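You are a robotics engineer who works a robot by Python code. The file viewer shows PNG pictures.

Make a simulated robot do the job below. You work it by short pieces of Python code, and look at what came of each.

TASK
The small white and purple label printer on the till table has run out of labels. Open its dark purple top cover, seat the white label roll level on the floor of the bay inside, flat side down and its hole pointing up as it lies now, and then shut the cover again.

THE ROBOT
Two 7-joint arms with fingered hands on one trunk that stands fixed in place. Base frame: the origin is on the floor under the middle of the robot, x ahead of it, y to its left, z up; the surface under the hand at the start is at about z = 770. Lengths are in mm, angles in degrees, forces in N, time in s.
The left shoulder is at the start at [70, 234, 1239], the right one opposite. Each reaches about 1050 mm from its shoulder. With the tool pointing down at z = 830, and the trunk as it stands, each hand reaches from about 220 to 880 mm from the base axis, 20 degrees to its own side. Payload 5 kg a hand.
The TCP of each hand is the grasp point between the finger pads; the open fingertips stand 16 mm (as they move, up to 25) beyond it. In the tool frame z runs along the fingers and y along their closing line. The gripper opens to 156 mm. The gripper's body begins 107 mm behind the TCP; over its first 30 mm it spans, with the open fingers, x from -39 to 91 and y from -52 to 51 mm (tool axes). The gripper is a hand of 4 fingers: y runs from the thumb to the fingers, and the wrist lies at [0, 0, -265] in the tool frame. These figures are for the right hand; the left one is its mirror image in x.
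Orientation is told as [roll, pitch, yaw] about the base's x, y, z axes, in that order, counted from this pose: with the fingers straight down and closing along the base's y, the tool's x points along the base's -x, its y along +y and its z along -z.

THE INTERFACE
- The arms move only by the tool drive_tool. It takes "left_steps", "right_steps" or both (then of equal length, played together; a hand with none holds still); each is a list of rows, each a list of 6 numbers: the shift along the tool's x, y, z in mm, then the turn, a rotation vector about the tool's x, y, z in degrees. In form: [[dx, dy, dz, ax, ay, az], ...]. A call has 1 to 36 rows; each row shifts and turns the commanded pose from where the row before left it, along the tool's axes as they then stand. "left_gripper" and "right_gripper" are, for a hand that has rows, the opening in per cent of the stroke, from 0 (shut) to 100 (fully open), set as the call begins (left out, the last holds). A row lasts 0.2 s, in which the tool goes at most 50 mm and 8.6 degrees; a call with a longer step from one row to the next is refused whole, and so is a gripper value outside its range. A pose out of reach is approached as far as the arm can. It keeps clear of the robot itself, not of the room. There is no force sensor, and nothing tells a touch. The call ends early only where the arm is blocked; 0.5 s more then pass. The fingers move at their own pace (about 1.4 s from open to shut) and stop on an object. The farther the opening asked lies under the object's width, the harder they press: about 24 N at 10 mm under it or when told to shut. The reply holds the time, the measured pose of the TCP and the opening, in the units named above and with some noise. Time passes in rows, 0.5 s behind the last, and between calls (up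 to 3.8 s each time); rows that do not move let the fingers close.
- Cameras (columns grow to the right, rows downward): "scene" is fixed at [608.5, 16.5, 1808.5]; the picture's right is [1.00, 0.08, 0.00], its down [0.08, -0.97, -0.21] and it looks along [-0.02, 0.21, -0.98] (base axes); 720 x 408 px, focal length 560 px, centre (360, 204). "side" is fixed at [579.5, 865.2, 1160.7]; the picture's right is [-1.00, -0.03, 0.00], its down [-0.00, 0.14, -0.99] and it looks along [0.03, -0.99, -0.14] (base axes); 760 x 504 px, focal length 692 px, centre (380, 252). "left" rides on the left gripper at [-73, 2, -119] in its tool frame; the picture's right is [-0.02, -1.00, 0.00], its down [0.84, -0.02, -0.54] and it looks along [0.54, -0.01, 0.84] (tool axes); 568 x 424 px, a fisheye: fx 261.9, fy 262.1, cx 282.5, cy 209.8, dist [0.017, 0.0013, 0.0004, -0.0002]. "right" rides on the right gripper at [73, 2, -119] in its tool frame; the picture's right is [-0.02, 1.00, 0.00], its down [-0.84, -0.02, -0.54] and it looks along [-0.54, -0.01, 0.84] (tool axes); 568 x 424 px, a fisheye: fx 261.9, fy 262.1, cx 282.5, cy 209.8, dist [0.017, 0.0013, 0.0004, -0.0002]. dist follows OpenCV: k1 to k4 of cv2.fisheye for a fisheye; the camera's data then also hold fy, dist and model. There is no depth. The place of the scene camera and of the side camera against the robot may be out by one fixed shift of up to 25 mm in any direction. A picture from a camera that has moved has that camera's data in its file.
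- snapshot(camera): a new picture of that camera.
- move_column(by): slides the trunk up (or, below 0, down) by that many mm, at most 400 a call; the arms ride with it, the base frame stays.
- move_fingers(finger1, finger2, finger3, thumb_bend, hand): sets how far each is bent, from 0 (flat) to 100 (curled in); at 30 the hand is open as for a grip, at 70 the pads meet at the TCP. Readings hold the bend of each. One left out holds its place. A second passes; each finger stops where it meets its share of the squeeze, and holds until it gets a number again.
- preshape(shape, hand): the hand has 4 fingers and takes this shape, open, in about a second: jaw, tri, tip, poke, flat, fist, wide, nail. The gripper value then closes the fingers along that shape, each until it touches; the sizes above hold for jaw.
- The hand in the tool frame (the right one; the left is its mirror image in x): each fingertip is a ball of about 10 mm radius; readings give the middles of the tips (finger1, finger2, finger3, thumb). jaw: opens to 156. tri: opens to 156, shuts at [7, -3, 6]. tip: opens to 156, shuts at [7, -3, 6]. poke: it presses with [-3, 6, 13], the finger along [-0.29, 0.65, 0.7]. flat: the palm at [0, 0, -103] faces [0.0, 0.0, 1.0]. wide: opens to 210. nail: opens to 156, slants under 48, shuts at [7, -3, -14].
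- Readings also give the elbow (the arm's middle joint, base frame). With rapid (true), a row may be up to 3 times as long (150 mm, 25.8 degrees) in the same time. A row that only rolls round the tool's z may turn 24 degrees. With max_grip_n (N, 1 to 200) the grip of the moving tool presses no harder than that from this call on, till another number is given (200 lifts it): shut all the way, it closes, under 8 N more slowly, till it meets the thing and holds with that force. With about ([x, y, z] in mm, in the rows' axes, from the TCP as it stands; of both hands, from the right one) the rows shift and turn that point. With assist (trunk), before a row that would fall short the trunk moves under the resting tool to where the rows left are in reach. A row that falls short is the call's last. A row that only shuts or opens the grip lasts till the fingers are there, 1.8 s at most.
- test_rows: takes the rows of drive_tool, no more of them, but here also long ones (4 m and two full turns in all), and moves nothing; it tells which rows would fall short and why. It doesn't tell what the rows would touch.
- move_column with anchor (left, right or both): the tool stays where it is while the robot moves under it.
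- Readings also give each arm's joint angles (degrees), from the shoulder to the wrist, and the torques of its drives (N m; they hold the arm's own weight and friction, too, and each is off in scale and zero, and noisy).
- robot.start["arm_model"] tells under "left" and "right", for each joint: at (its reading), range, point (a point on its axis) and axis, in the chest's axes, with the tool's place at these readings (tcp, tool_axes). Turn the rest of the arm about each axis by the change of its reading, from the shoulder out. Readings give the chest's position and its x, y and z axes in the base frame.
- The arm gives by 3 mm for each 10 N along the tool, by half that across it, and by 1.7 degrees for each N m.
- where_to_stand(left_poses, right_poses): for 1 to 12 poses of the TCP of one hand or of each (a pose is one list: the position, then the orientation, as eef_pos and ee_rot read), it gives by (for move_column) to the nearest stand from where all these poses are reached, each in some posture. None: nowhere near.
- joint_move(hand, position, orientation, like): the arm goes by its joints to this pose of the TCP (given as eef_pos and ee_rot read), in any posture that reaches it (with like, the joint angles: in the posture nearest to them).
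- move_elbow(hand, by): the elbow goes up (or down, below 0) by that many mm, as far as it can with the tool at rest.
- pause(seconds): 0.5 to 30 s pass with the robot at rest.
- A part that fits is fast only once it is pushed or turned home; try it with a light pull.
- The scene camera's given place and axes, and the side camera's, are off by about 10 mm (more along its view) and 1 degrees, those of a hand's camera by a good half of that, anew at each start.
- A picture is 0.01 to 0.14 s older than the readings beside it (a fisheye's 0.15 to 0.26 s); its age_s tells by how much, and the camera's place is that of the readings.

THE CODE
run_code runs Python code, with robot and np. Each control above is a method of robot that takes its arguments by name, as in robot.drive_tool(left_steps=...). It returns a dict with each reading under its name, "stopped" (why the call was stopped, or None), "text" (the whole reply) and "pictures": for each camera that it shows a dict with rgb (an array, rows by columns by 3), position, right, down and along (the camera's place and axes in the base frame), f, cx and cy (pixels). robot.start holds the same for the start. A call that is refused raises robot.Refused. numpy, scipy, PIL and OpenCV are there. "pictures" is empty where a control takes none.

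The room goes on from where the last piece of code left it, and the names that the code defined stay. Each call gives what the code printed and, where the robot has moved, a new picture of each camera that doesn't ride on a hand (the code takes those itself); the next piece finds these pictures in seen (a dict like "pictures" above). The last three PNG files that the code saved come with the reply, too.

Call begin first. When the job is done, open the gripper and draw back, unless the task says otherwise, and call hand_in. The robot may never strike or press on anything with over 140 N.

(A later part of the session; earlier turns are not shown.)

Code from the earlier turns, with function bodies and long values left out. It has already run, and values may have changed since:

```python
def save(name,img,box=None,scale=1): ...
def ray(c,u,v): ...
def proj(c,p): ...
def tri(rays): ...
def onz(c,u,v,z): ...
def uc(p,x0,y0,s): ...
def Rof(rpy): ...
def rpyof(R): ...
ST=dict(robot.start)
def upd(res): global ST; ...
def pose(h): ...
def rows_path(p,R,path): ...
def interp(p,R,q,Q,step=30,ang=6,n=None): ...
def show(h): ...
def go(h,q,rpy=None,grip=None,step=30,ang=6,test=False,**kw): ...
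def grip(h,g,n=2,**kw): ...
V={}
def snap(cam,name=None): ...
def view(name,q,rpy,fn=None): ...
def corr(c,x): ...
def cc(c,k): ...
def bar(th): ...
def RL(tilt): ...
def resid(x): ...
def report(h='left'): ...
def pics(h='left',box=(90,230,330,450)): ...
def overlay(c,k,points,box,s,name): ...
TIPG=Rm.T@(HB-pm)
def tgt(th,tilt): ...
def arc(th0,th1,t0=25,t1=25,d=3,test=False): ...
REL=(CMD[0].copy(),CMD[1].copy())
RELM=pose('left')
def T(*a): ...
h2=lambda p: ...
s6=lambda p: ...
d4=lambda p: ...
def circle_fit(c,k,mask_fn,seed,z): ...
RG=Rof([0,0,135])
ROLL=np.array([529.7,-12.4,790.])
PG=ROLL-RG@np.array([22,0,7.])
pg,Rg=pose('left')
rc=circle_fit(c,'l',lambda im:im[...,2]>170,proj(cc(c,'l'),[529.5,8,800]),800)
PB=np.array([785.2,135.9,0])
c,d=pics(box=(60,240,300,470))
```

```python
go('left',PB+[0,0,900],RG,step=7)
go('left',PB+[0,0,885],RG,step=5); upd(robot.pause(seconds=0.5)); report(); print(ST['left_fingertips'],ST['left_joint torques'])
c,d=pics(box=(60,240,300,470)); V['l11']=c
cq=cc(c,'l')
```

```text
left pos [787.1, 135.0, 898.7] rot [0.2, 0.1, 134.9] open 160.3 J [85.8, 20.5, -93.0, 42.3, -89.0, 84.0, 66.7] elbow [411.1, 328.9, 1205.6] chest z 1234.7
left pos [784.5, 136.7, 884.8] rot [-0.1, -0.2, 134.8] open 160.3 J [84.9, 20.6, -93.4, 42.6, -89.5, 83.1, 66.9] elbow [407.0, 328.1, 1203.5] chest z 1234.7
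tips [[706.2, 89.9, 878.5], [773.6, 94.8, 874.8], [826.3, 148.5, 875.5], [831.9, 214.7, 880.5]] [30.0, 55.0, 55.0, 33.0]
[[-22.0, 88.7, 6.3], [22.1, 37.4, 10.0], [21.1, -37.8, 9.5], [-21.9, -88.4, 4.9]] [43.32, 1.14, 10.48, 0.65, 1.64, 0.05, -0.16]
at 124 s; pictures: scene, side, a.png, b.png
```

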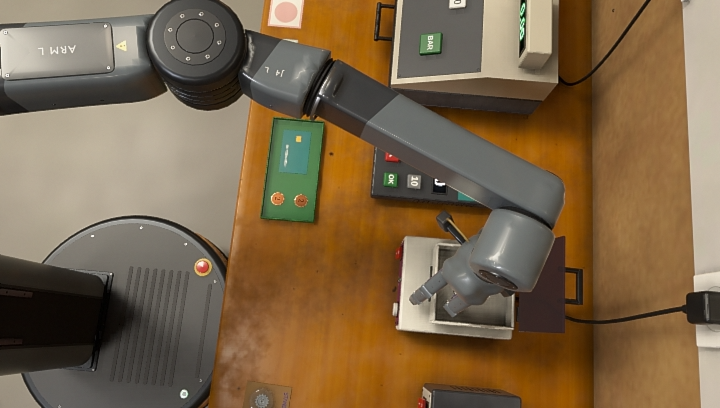

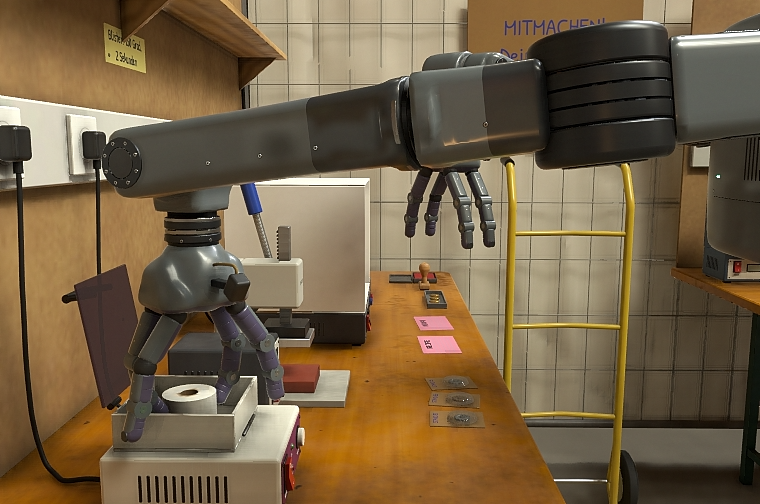

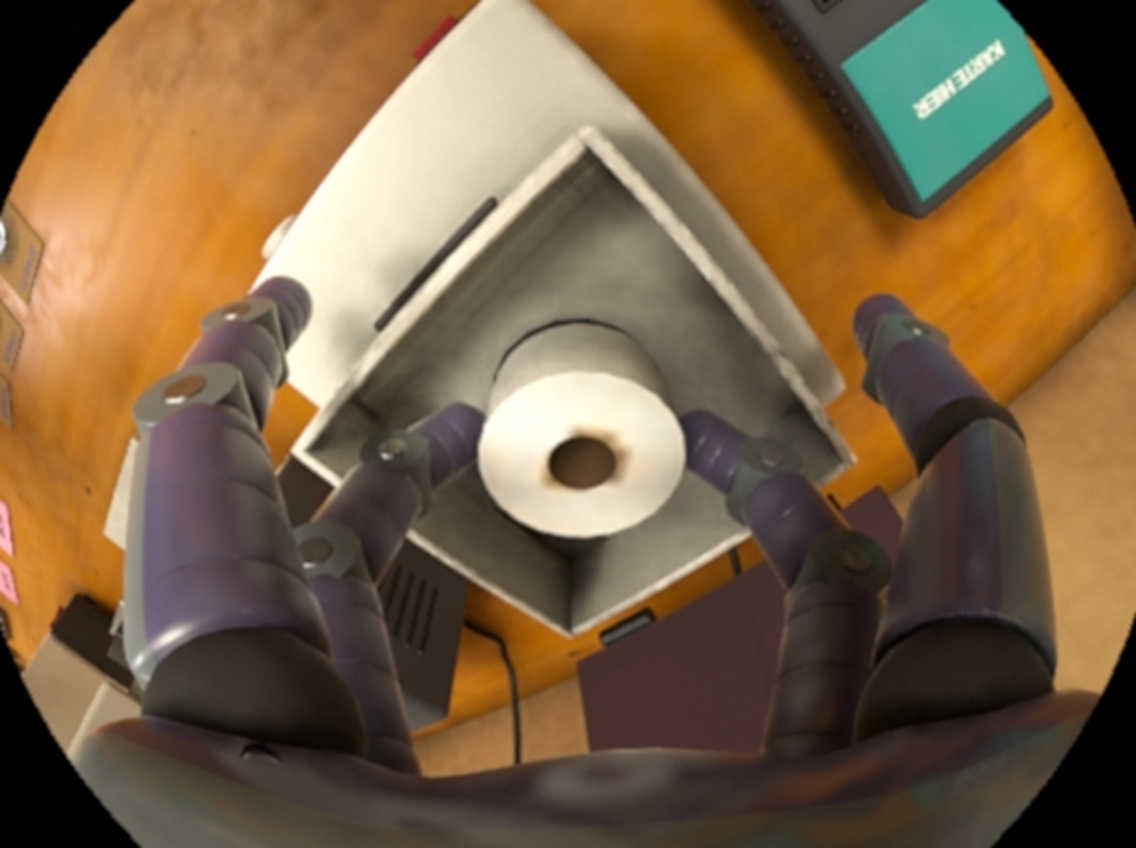

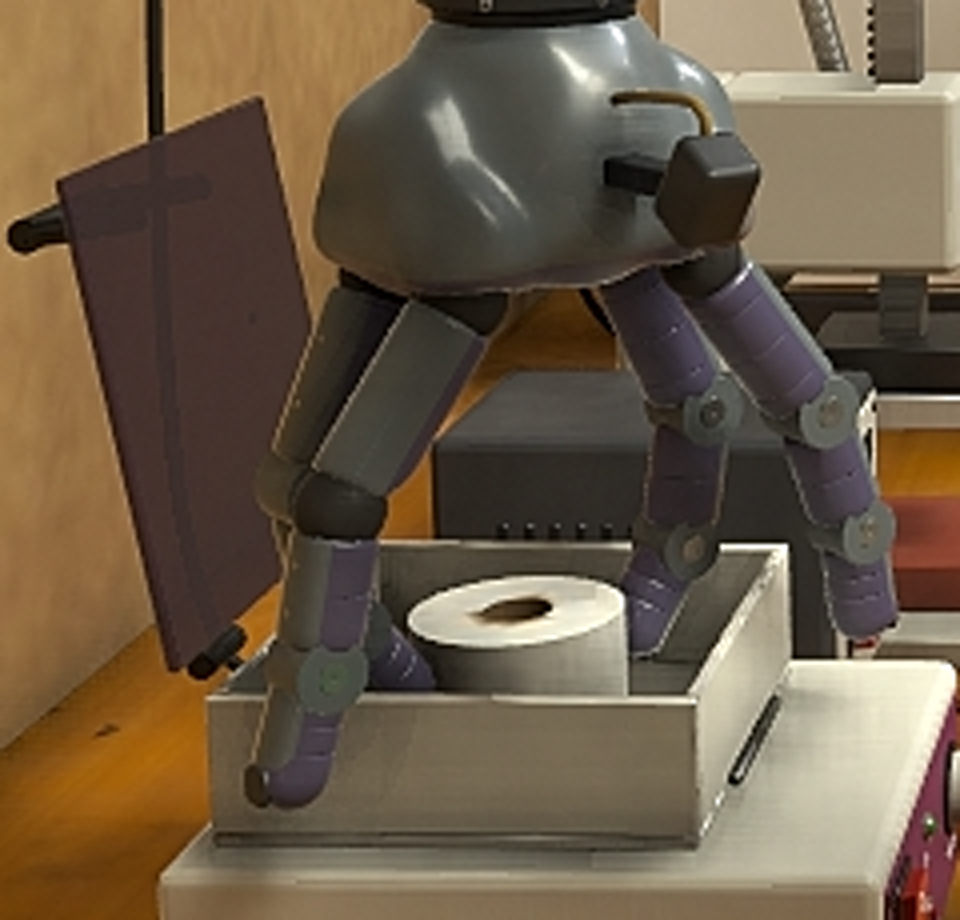

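```python
def rel(h,v,n=1,**kw):
    p,R=pose(h); row=[float(a) for a in R.T@np.array(v,float)/n]+[0,0,0]
    return upd(robot.drive_tool(**{h+'_steps':[row]*n},**kw))
zc=884.8
rel('left',[0,-0.8,-3.5],2); zc-=3.5
for i in range(5):
    upd(robot.pause(seconds=0.5))
    d=snap('side'); g=d['rgb'][380:420,165:215].astype(float).mean(2)
    print(round(zc,1),ST['left_eef_pos'],ST['left_fingertips'][1:3],ST['left_joint torques'][:4], 'top edge',np.round(g[2:12,22:30].mean(1)))
    if ST['left_eef_pos'][2]-zc>1.3 or i==4: break
    rel('left',[0,0,-1.5]); zc-=1.5
c,d=pics(box=(60,240,300,470))
```

```text
881.3 [783.8, 137.2, 882.7] [[22.1, 37.4, 10.0], [21.1, -37.8, 9.5]] [43.2, 0.76, 10.26, -0.34] top edge [ 66.  62.  59.  47. 106. 218. 193. 191. 200. 185.]
at 125 s; pictures: scene, side, a.png, b.png
```

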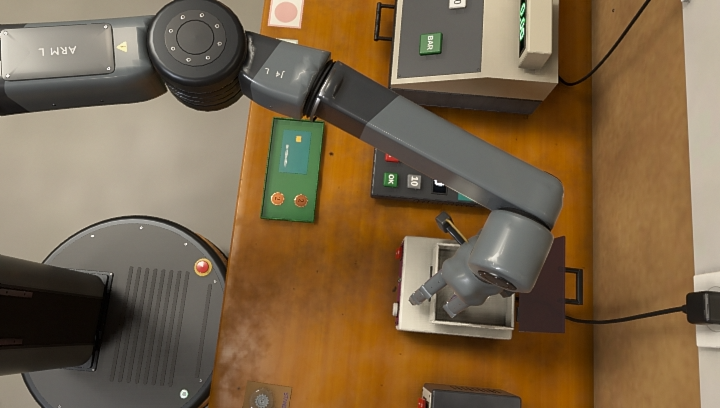

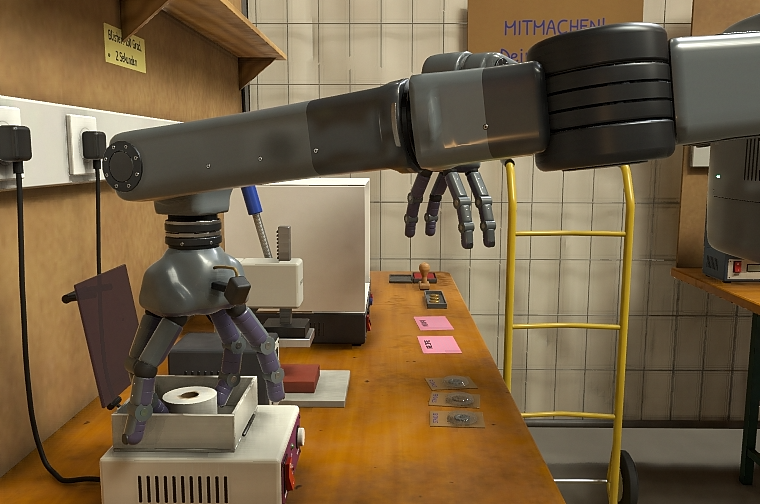

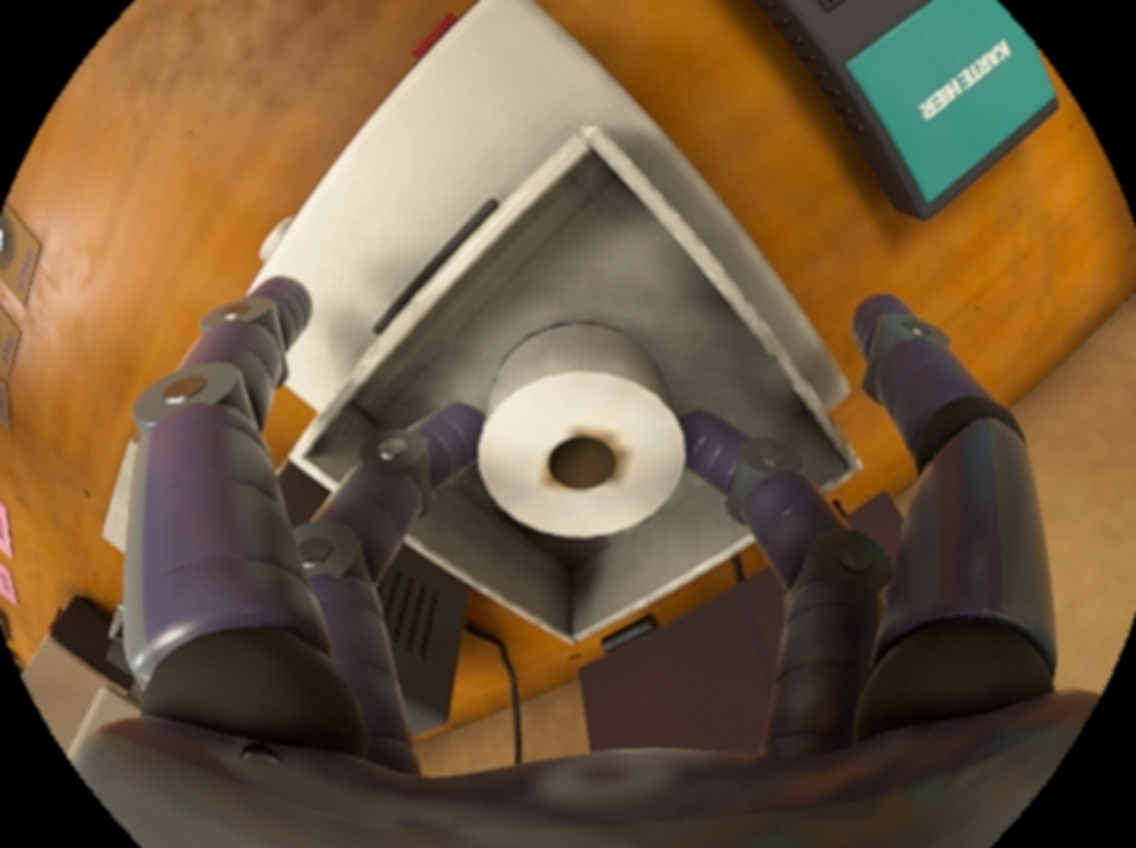

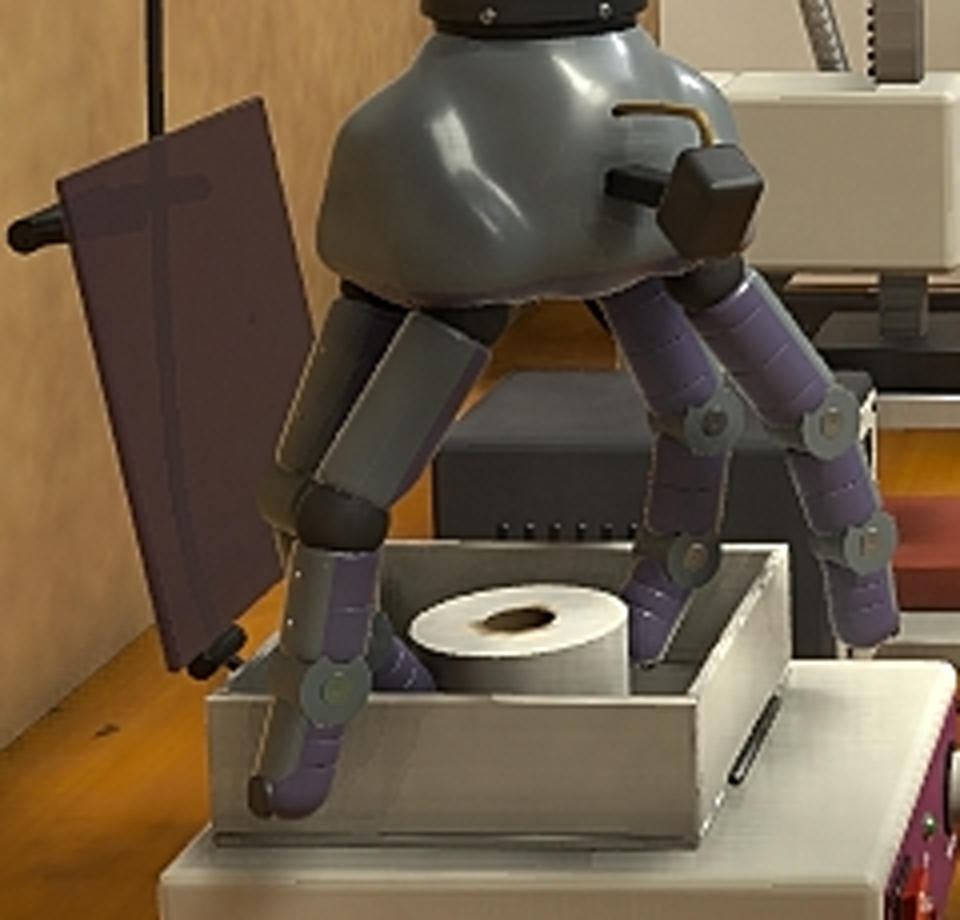

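```python
def edge(d,cols,rows):
    g=d['rgb'][rows[0]:rows[1],cols[0]:cols[1]].astype(float).mean(2).mean(1); dg=np.diff(g); i=int(np.argmax(dg)); lo=max(i-1,0); w=np.clip(dg[lo:i+2],0,None)
    return round(rows[0]+.5+(w*np.arange(lo,lo+len(w))).sum()/w.sum(),2)
print(edge(d,(190,197),(381,398)))
rel('left',[0.6,-0.6,-1.5]); zc-=1.5
for i in range(4):
    upd(robot.pause(seconds=0.5))
    d=snap('side')
    print(round(zc,1),ST['left_eef_pos'],ST['left_fingertips'][1:3],ST['left_joint torques'][:4], 'top edge',edge(d,(190,197),(381,398)))
    if ST['left_joint torques'][0]<39 or i==3: break
    rel('left',[0,0,-1.5]); zc-=1.5
c,d=pics(box=(60,240,300,470))
```

```text
385.9
879.8 [785.1, 136.3, 879.7] [[22.1, 37.4, 10.0], [21.1, -37.8, 9.5]] [43.77, 1.27, 10.28, 0.59] top edge 387.31
878.3 [784.5, 135.3, 879.0] [[22.1, 37.4, 10.0], [21.1, -37.8, 9.5]] [43.28, 0.67, 10.03, 0.67] top edge 388.46
876.8 [784.7, 135.6, 876.1] [[22.1, 37.4, 10.0], [21.1, -37.8, 9.5]] [42.48, 0.54, 9.38, 0.55] top edge 389.36
875.3 [784.7, 135.5, 875.8] [[22.1, 37.4, 10.0], [21.1, -37.8, 9.5]] [40.79, 0.36, 9.25, 0.25] top edge 389.35
at 129 s; pictures: scene, side, a.png, b.png
```

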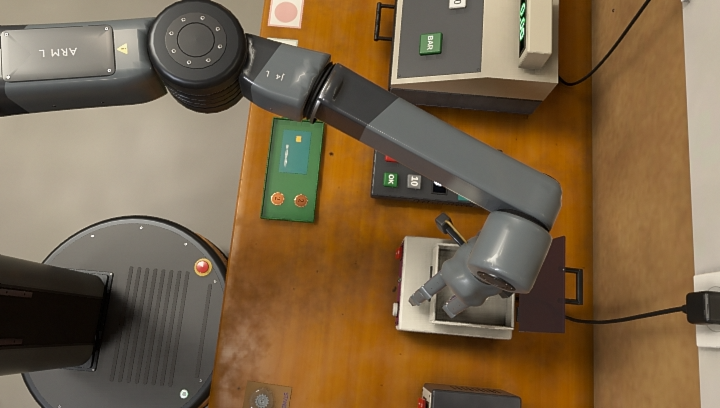

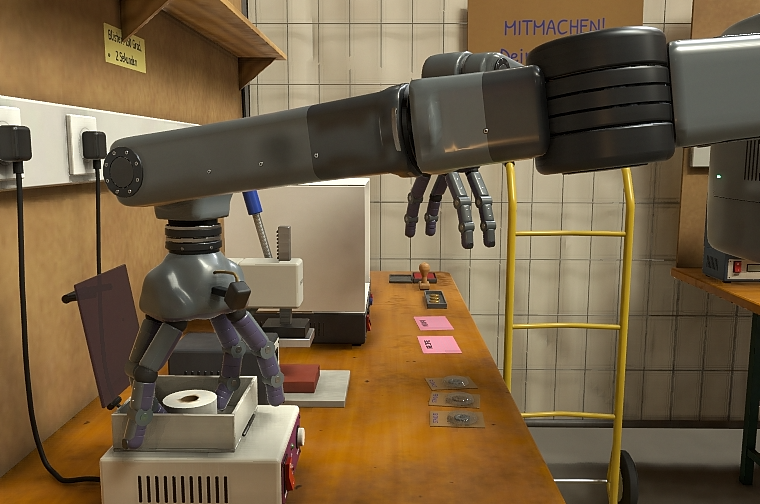

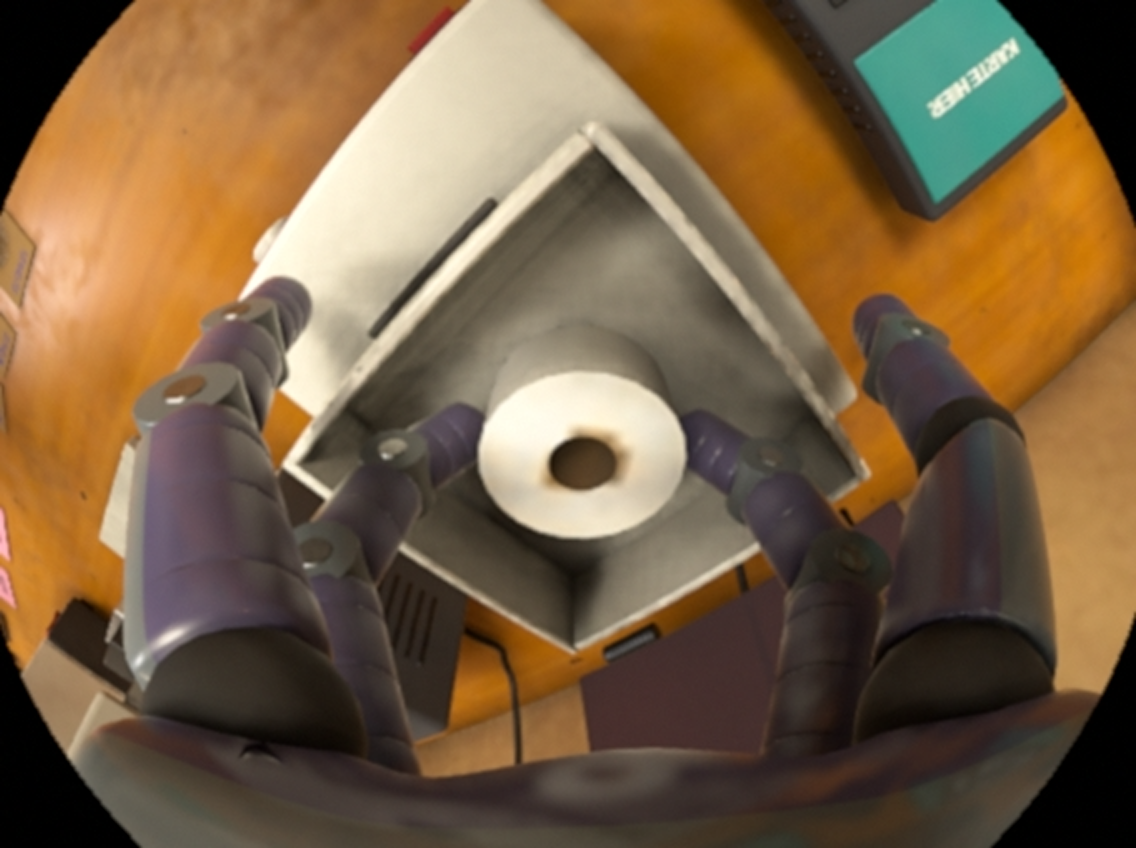

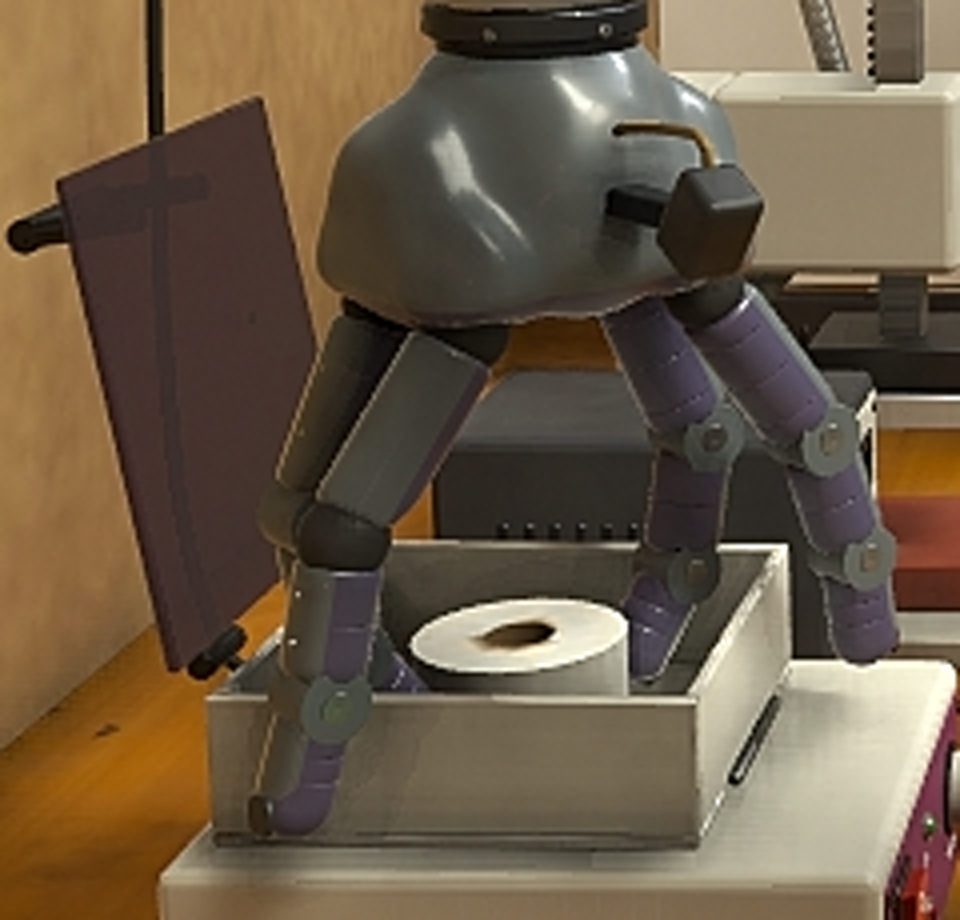

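```python
upd(robot.move_fingers(finger2=53,finger3=53,hand='left')); print(ST['left_fingertips'],ST['left_bend'])
upd(robot.pause(seconds=0.5)); print(ST['left_fingertips'],ST['left_bend'])
save('c.png',snap('left')['rgb'],None,2)
if min(abs(ST['left_fingertips'][1][1]),abs(ST['left_fingertips'][2][1]))>40.5:
    rel('left',[0,0,24],6); rel('left',[0,0,70],5); upd(robot.pause(seconds=0.5)); show('left')
c,d=pics(box=(60,240,300,470)); V['l12']=c
```

```text
[[-22.0, 88.7, 6.3], [21.6, 43.9, 6.2], [22.1, -42.7, 7.7], [-22.2, -86.6, 6.1]] [30.0, 52.0, 53.0, 33.0]
[[-22.0, 88.7, 6.3], [21.5, 43.4, 8.1], [22.0, -42.0, 7.0], [-22.4, -87.7, 6.3]] [30.0, 53.0, 53.0, 33.0]
left pos [784.9, 134.5, 970.3] rot [-0.2, -0.2, 134.8] open 160.3 J [90.9, 21.3, -91.8, 44.2, -88.6, 89.7, 67.8] elbow [407.8, 332.7, 1239.0] chest z 1234.7
at 134 s; pictures: scene, side, c.png, a.png, b.png
```

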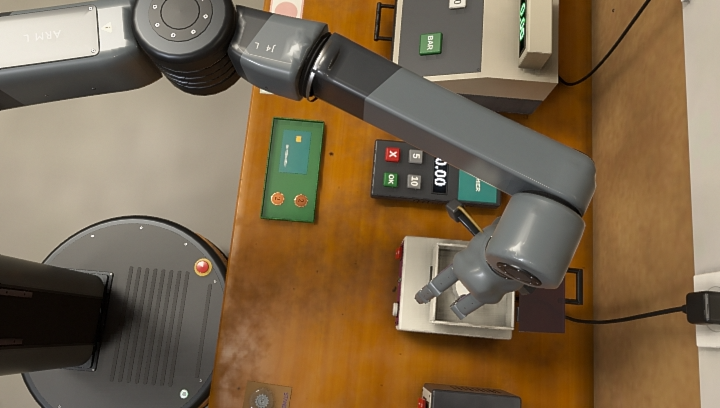

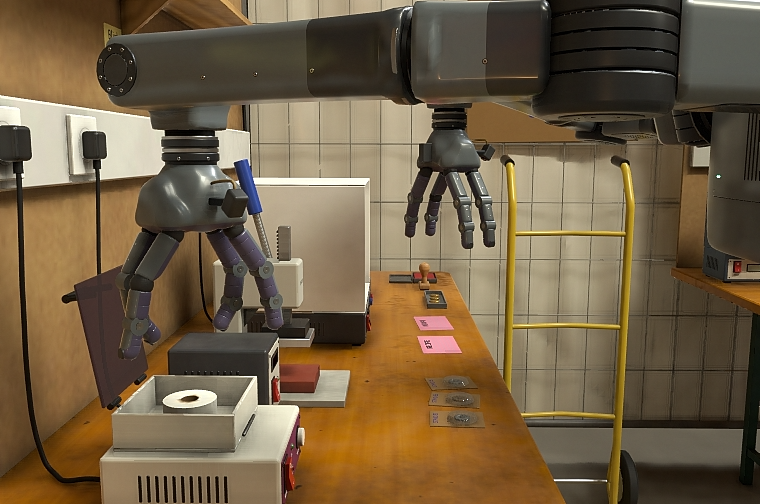

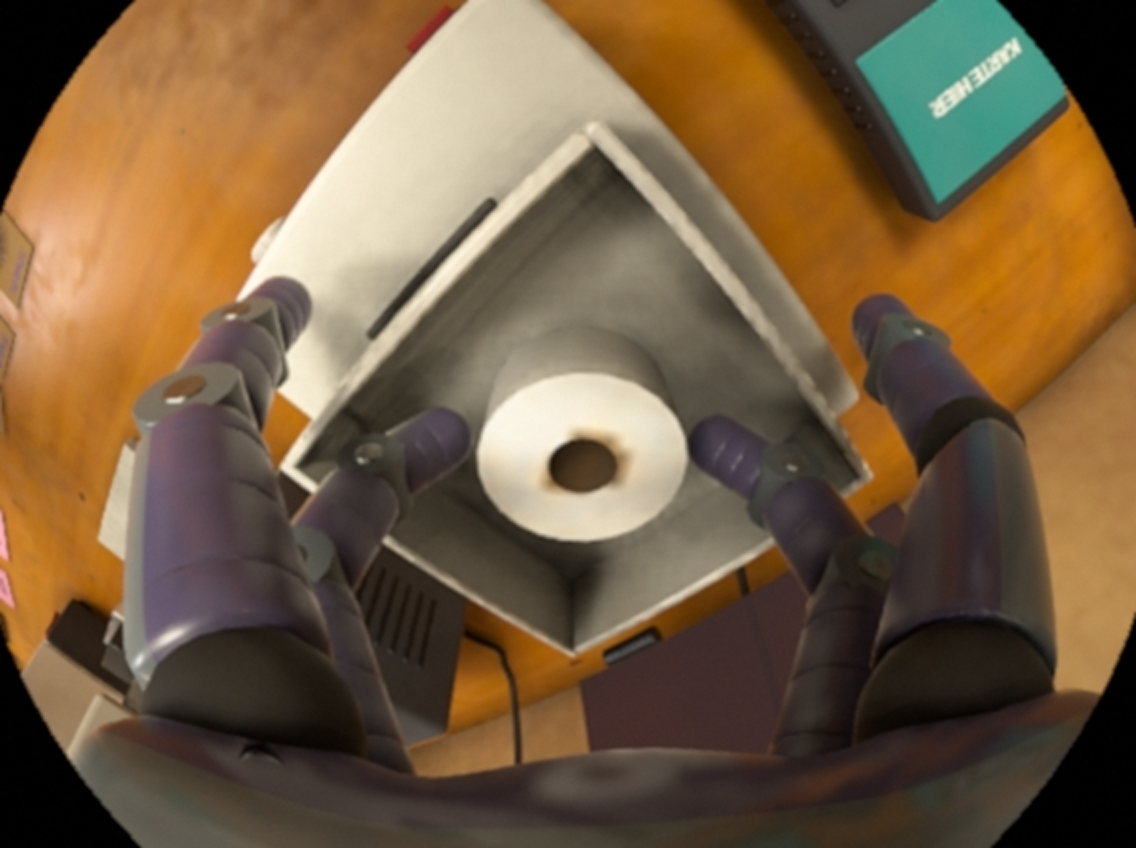

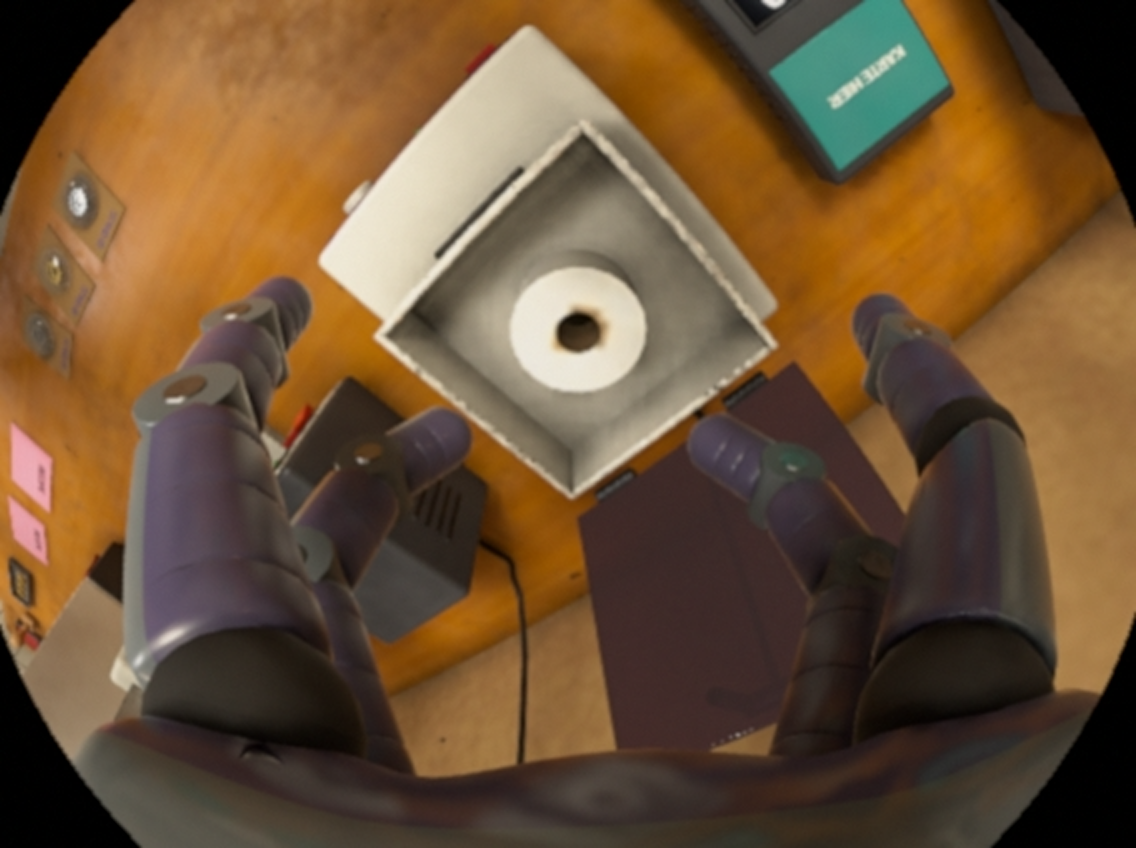

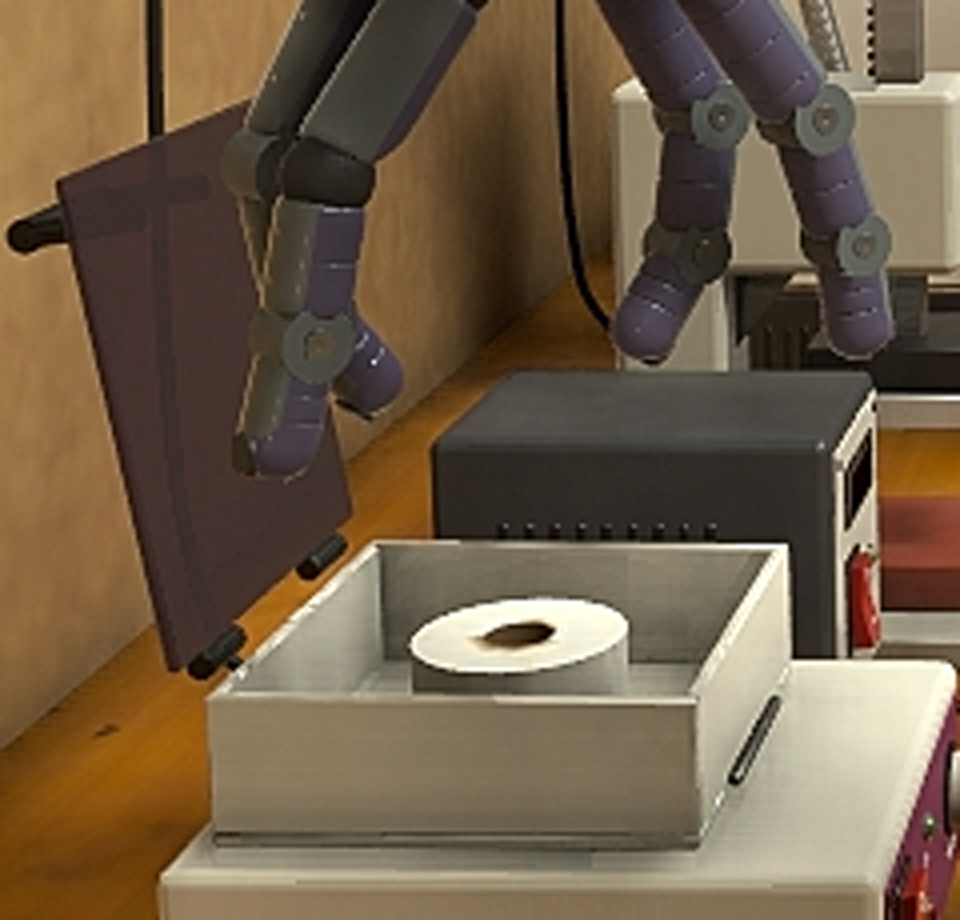

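```python
go('left',[740,130,1060],RG)
upd(robot.move_fingers(finger2=50,finger3=50,hand='left'))
go('left',[690,125,1075],RL(15)); upd(robot.pause(seconds=0.5))
c=snap('left','l13'); s=snap('scene','s13'); d=snap('side','d13')
save('c.png',s['rgb'],(380,220,600,350),5)
hole=tri([ray(cc(V['l12'],'l'),*h2((578,332))),ray(cc(d,'d'),*uc((519,634),60,240,4))]); print('roll top',hole)
print('bar L',tri([ray(cc(s,'s'),580.5,268),ray(cc(d,'d'),*uc((22,236),60,240,4))]),'model',bar(100)+[0,25.3,0])
Rr=RELM[1]; B100=REL[0]+REL[1]@TIPG; print(B100)
PR=B100-Rr@np.array([22,0,6.5])
go('left',PR-Rr[:,2]*70,Rr,step=20,max_grip_n=200)
go('left',PR-Rr[:,2]*25,Rr,step=10); upd(robot.pause(seconds=0.5)); report()
c,d=pics(box=(30,220,270,450))
```

```text
left pos [739.3, 131.5, 1059.5] rot [0.3, 0.1, 134.9] open 160.3 J [97.0, 28.1, -89.3, 57.5, -86.7, 96.7, 74.5] elbow [391.9, 369.7, 1274.6] chest z 1234.7
left pos [690.1, 125.7, 1073.7] rot [0.0, 15.4, -179.6] open 160.2 J [100.7, 42.4, -90.4, 87.1, -93.4, 86.4, 135.2] elbow [348.9, 448.6, 1283.6] chest z 1234.2
roll top (array([801.5, 120.2, 881.4]), array([0.2, 0.2]))
bar L (array([ 925.4,  145.1, 1003.3]), array([1.6, 1.6])) model [ 926.2  145.1 1002.4]
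[ 926.2  119.8 1002.4]
left pos [877.1, 119.3, 1064.6] rot [0.0, 22.4, 179.7] open 160.2 J [96.1, 20.6, -89.3, 45.2, -97.3, 75.8, 115.1] elbow [409.9, 327.7, 1271.3] chest z 1238.4
left pos [893.6, 119.7, 1022.8] rot [0.0, 22.4, 179.7] open 160.2 J [92.9, 17.8, -89.6, 39.6, -97.7, 72.2, 112.7] elbow [414.4, 311.0, 1252.9] chest z 1238.4
tips [[875.4, 31.2, 1008.5], [916.7, 70.5, 1024.6], [917.3, 167.3, 1024.5], [875.5, 206.6, 1009.0]] [30.0, 50.0, 50.0, 32.0]
at 143 s; pictures: scene, side, c.png, a.png, b.png
```

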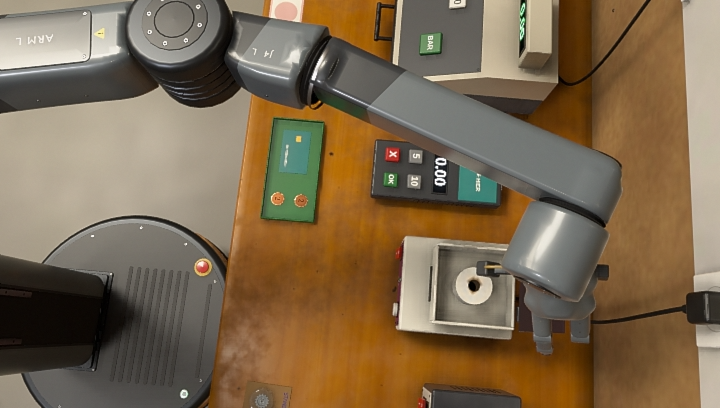

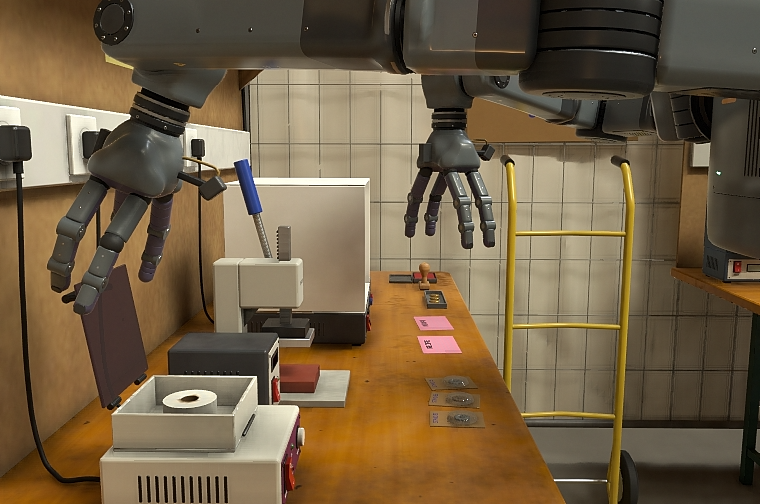

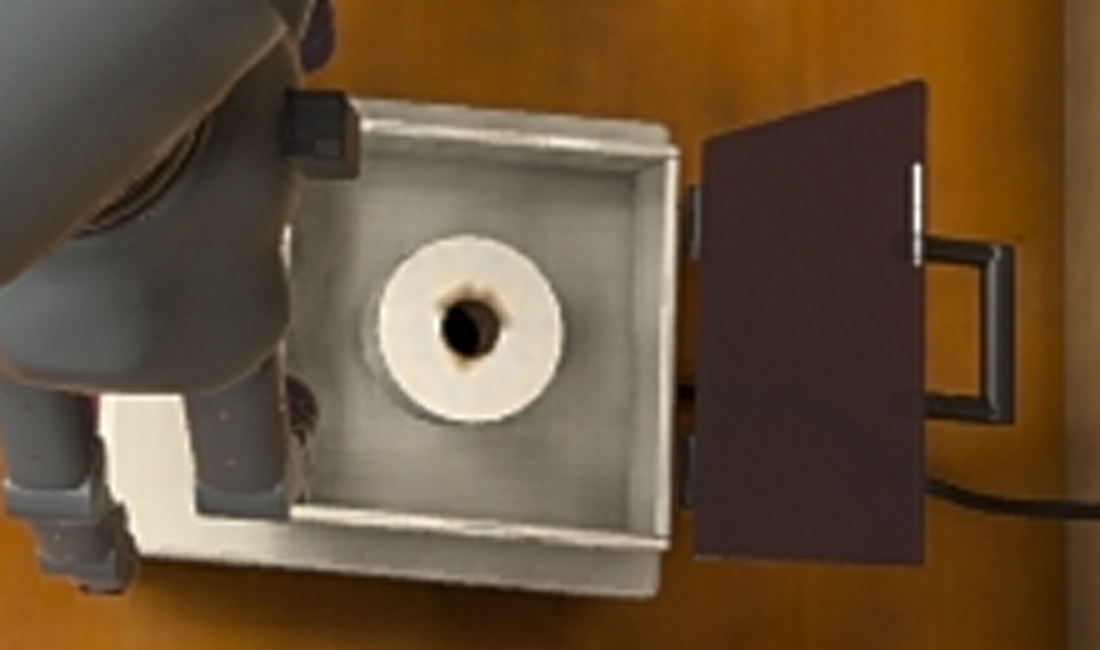

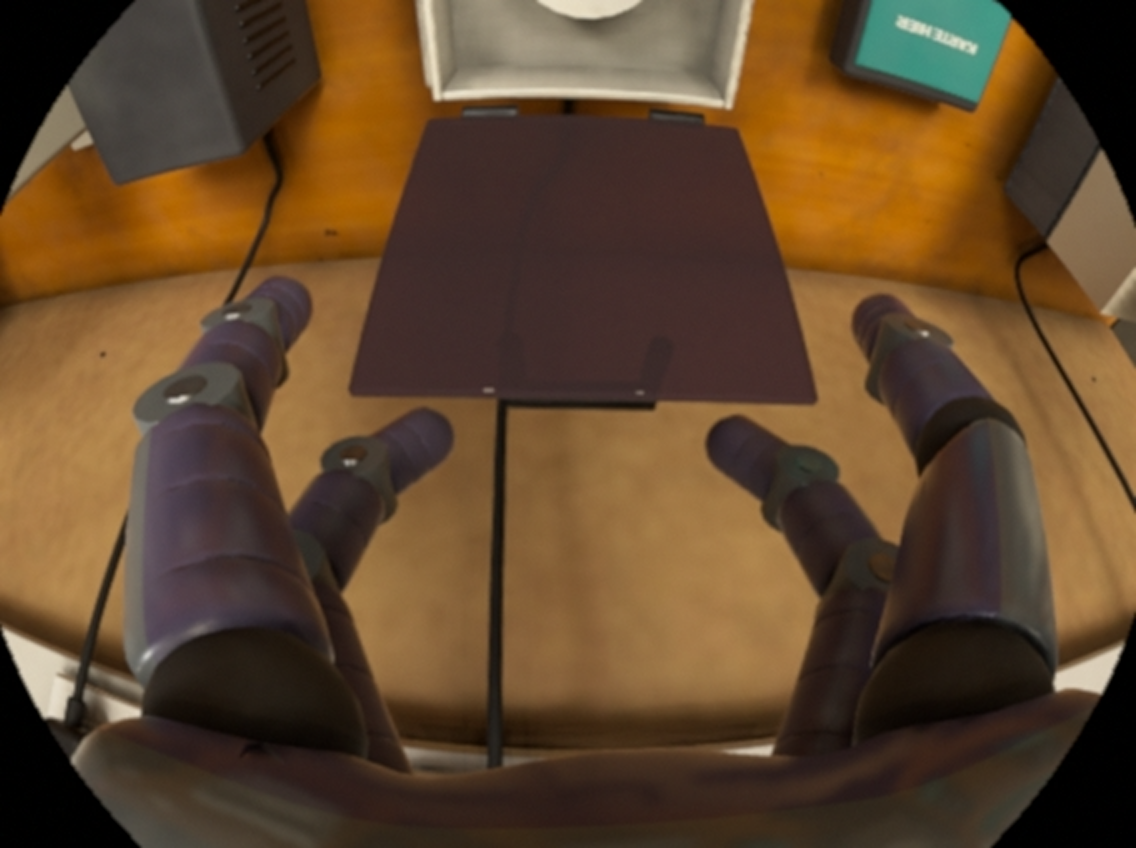

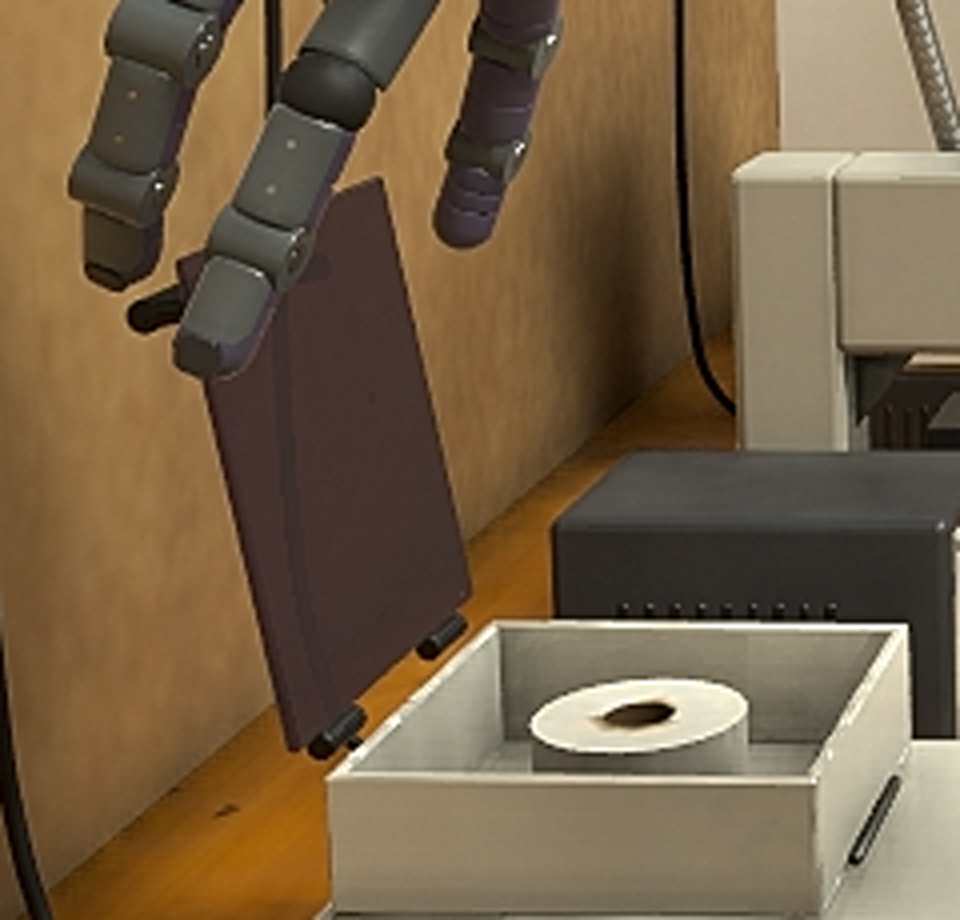

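```python
B100=np.array([925.9,119.9,1002.7]); PR=B100-Rr@np.array([22,0,6.0])
go('left',PR,Rr,step=5); upd(robot.pause(seconds=0.5)); report(); P_before=pose('left')[0]
upd(robot.move_fingers(finger2=55,finger3=55,hand='left')); report()
upd(robot.move_fingers(finger2=70,finger3=70,hand='left')); report()
upd(robot.pause(seconds=0.5)); show('left'); print(ST['left_fingertips'],ST['left_joint torques'])
c,d=pics(box=(30,220,270,450))
```

```text
left pos [903.7, 119.9, 1000.8] rot [-0.1, 22.8, 179.7] open 160.2 J [91.1, 16.1, -89.8, 36.5, -98.0, 69.9, 111.5] elbow [415.0, 298.3, 1244.9] chest z 1238.4
tips [[885.3, 31.1, 986.5], [926.6, 70.4, 1002.7], [927.2, 167.2, 1002.6], [885.5, 206.5, 986.9]] [30.0, 50.0, 50.0, 32.0]
tips [[885.3, 31.2, 986.5], [925.7, 80.5, 1002.3], [927.3, 159.4, 1003.8], [886.3, 207.7, 986.6]] [30.0, 55.0, 55.0, 33.0]
tips [[884.2, 30.1, 987.7], [926.5, 86.1, 1001.5], [926.4, 151.6, 1000.9], [885.2, 206.6, 987.8]] [30.0, 57.0, 56.0, 33.0]
left pos [902.5, 118.8, 1002.2] rot [-0.1, 23.0, 179.7] open 160.4 J [91.2, 16.2, -89.8, 36.8, -98.1, 69.9, 111.7] elbow [415.2, 300.8, 1244.7] chest z 1238.4
[[-22.0, 88.7, 6.3], [22.1, 32.5, 10.1], [21.4, -33.0, 10.5], [-21.9, -87.8, 6.5]] [41.13, 0.58, 8.92, 0.29, 1.22, -0.12, -0.02]
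at 148 s; pictures: scene, side, a.png, b.png
```

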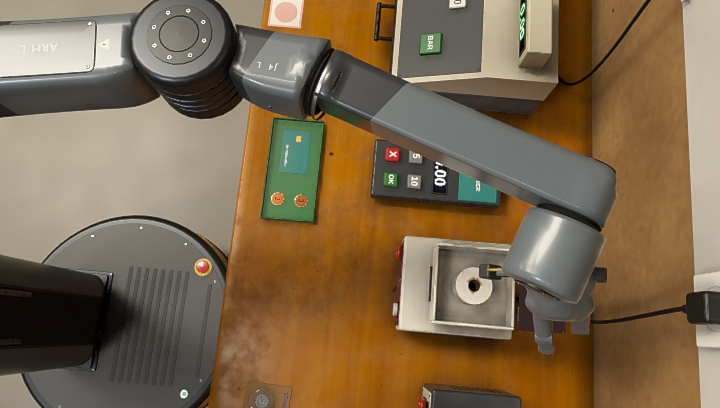

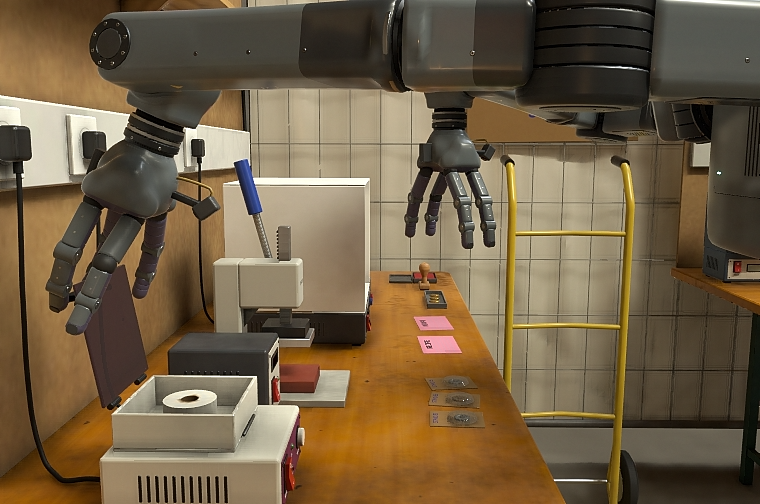

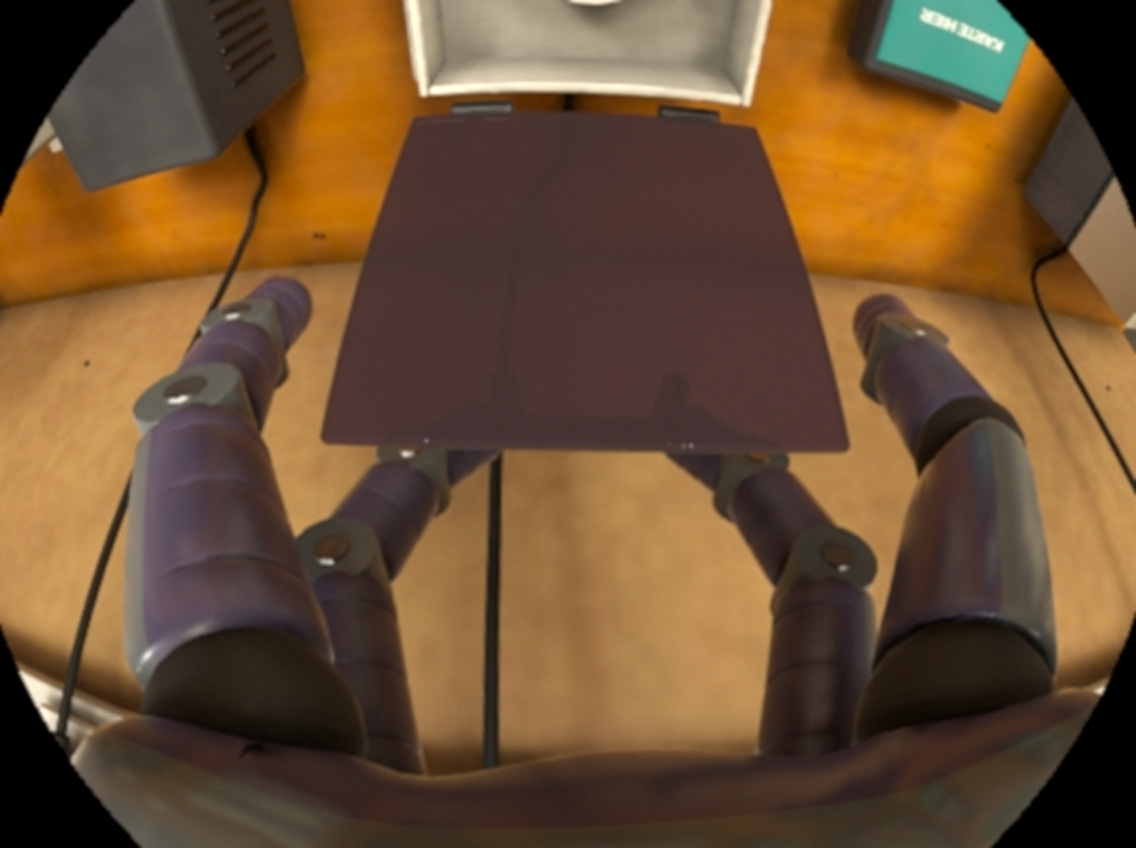

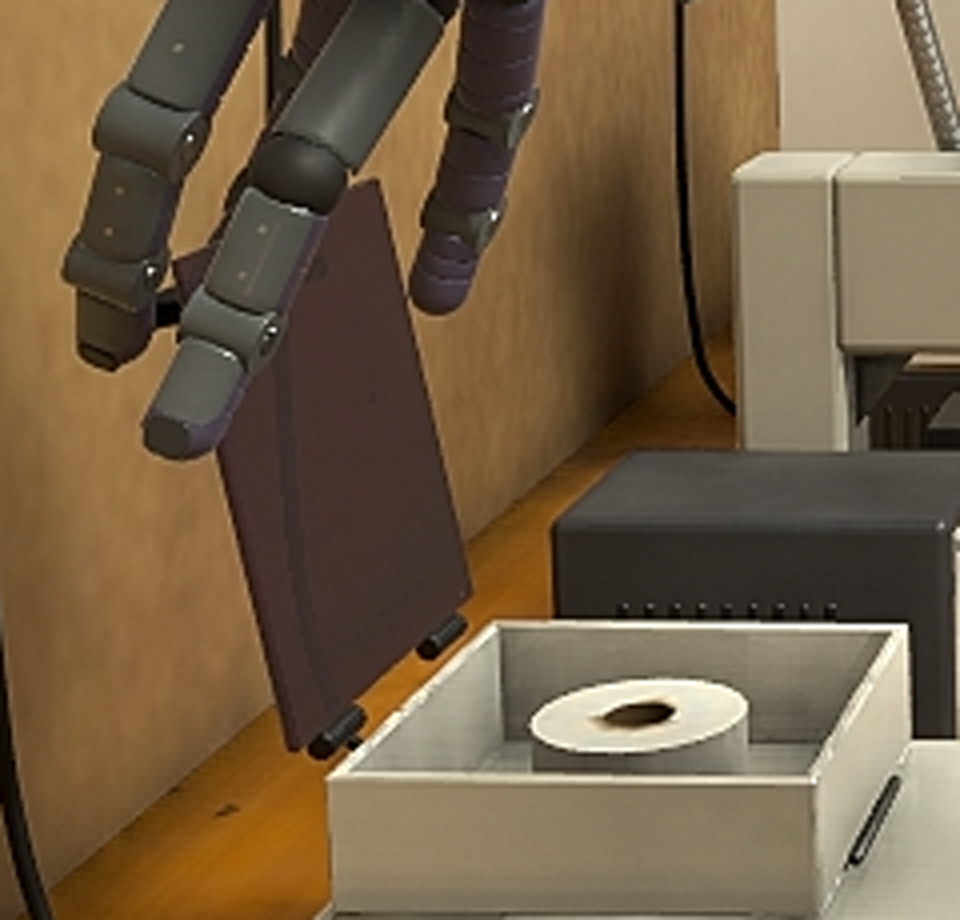

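```python
pm2,Rm2=pose('left'); TIPG=Rm2.T@(bar(100.5)-pm2); print(TIPG)
TIPG=np.array([22.6,-0.4,9.0])
CMD=[np.array([903.4,119.7,1000.8]),Rof([0,22.7,179.7])]
arc(100.5,60,22.7,21,d=2.5)
c=snap('left'); save('c.png',c['rgb'],None,2)
e=pose('left')[0]-CMD[0]
if np.linalg.norm(e)<3 and abs(ST['left_fingertips'][1][1])>30:
    arc(60,12,21,25,d=2.5)
c,d=pics()
```

```text
[22.6 -1.1  9.9]
left pos [817.6, 118.9, 1011.3] rot [-0.2, 21.5, -179.9] open 160.4 J [95.3, 30.3, -93.7, 64.4, -97.9, 73.4, 125.8] elbow [386.0, 382.3, 1262.4] chest z 1234.4
err [ 0.  -0.9 -0.3] tips [[-22.0, 88.7, 6.3], [22.1, 32.5, 10.1], [22.6, -33.2, 11.3], [-21.9, -87.8, 6.5]] tq [39.55, -0.82, 12.94, -1.39, 1.03, -0.21, -0.07]
left pos [738.8, 118.1, 947.0] rot [-0.3, 25.1, -180.0] open 160.4 J [93.0, 41.1, -97.0, 87.3, -107.0, 68.5, 140.6] elbow [357.0, 438.3, 1244.0] chest z 1234.4
err [ 0.7 -2.1 -1. ] tips [[-22.0, 88.7, 6.3], [22.1, 32.5, 10.1], [22.0, -34.0, 11.8], [-21.9, -87.8, 6.5]] tq [35.82, -1.25, 14.42, 0.32, 1.23, -0.12, -0.11]
at 158 s; pictures: scene, side, c.png, a.png, b.png
```

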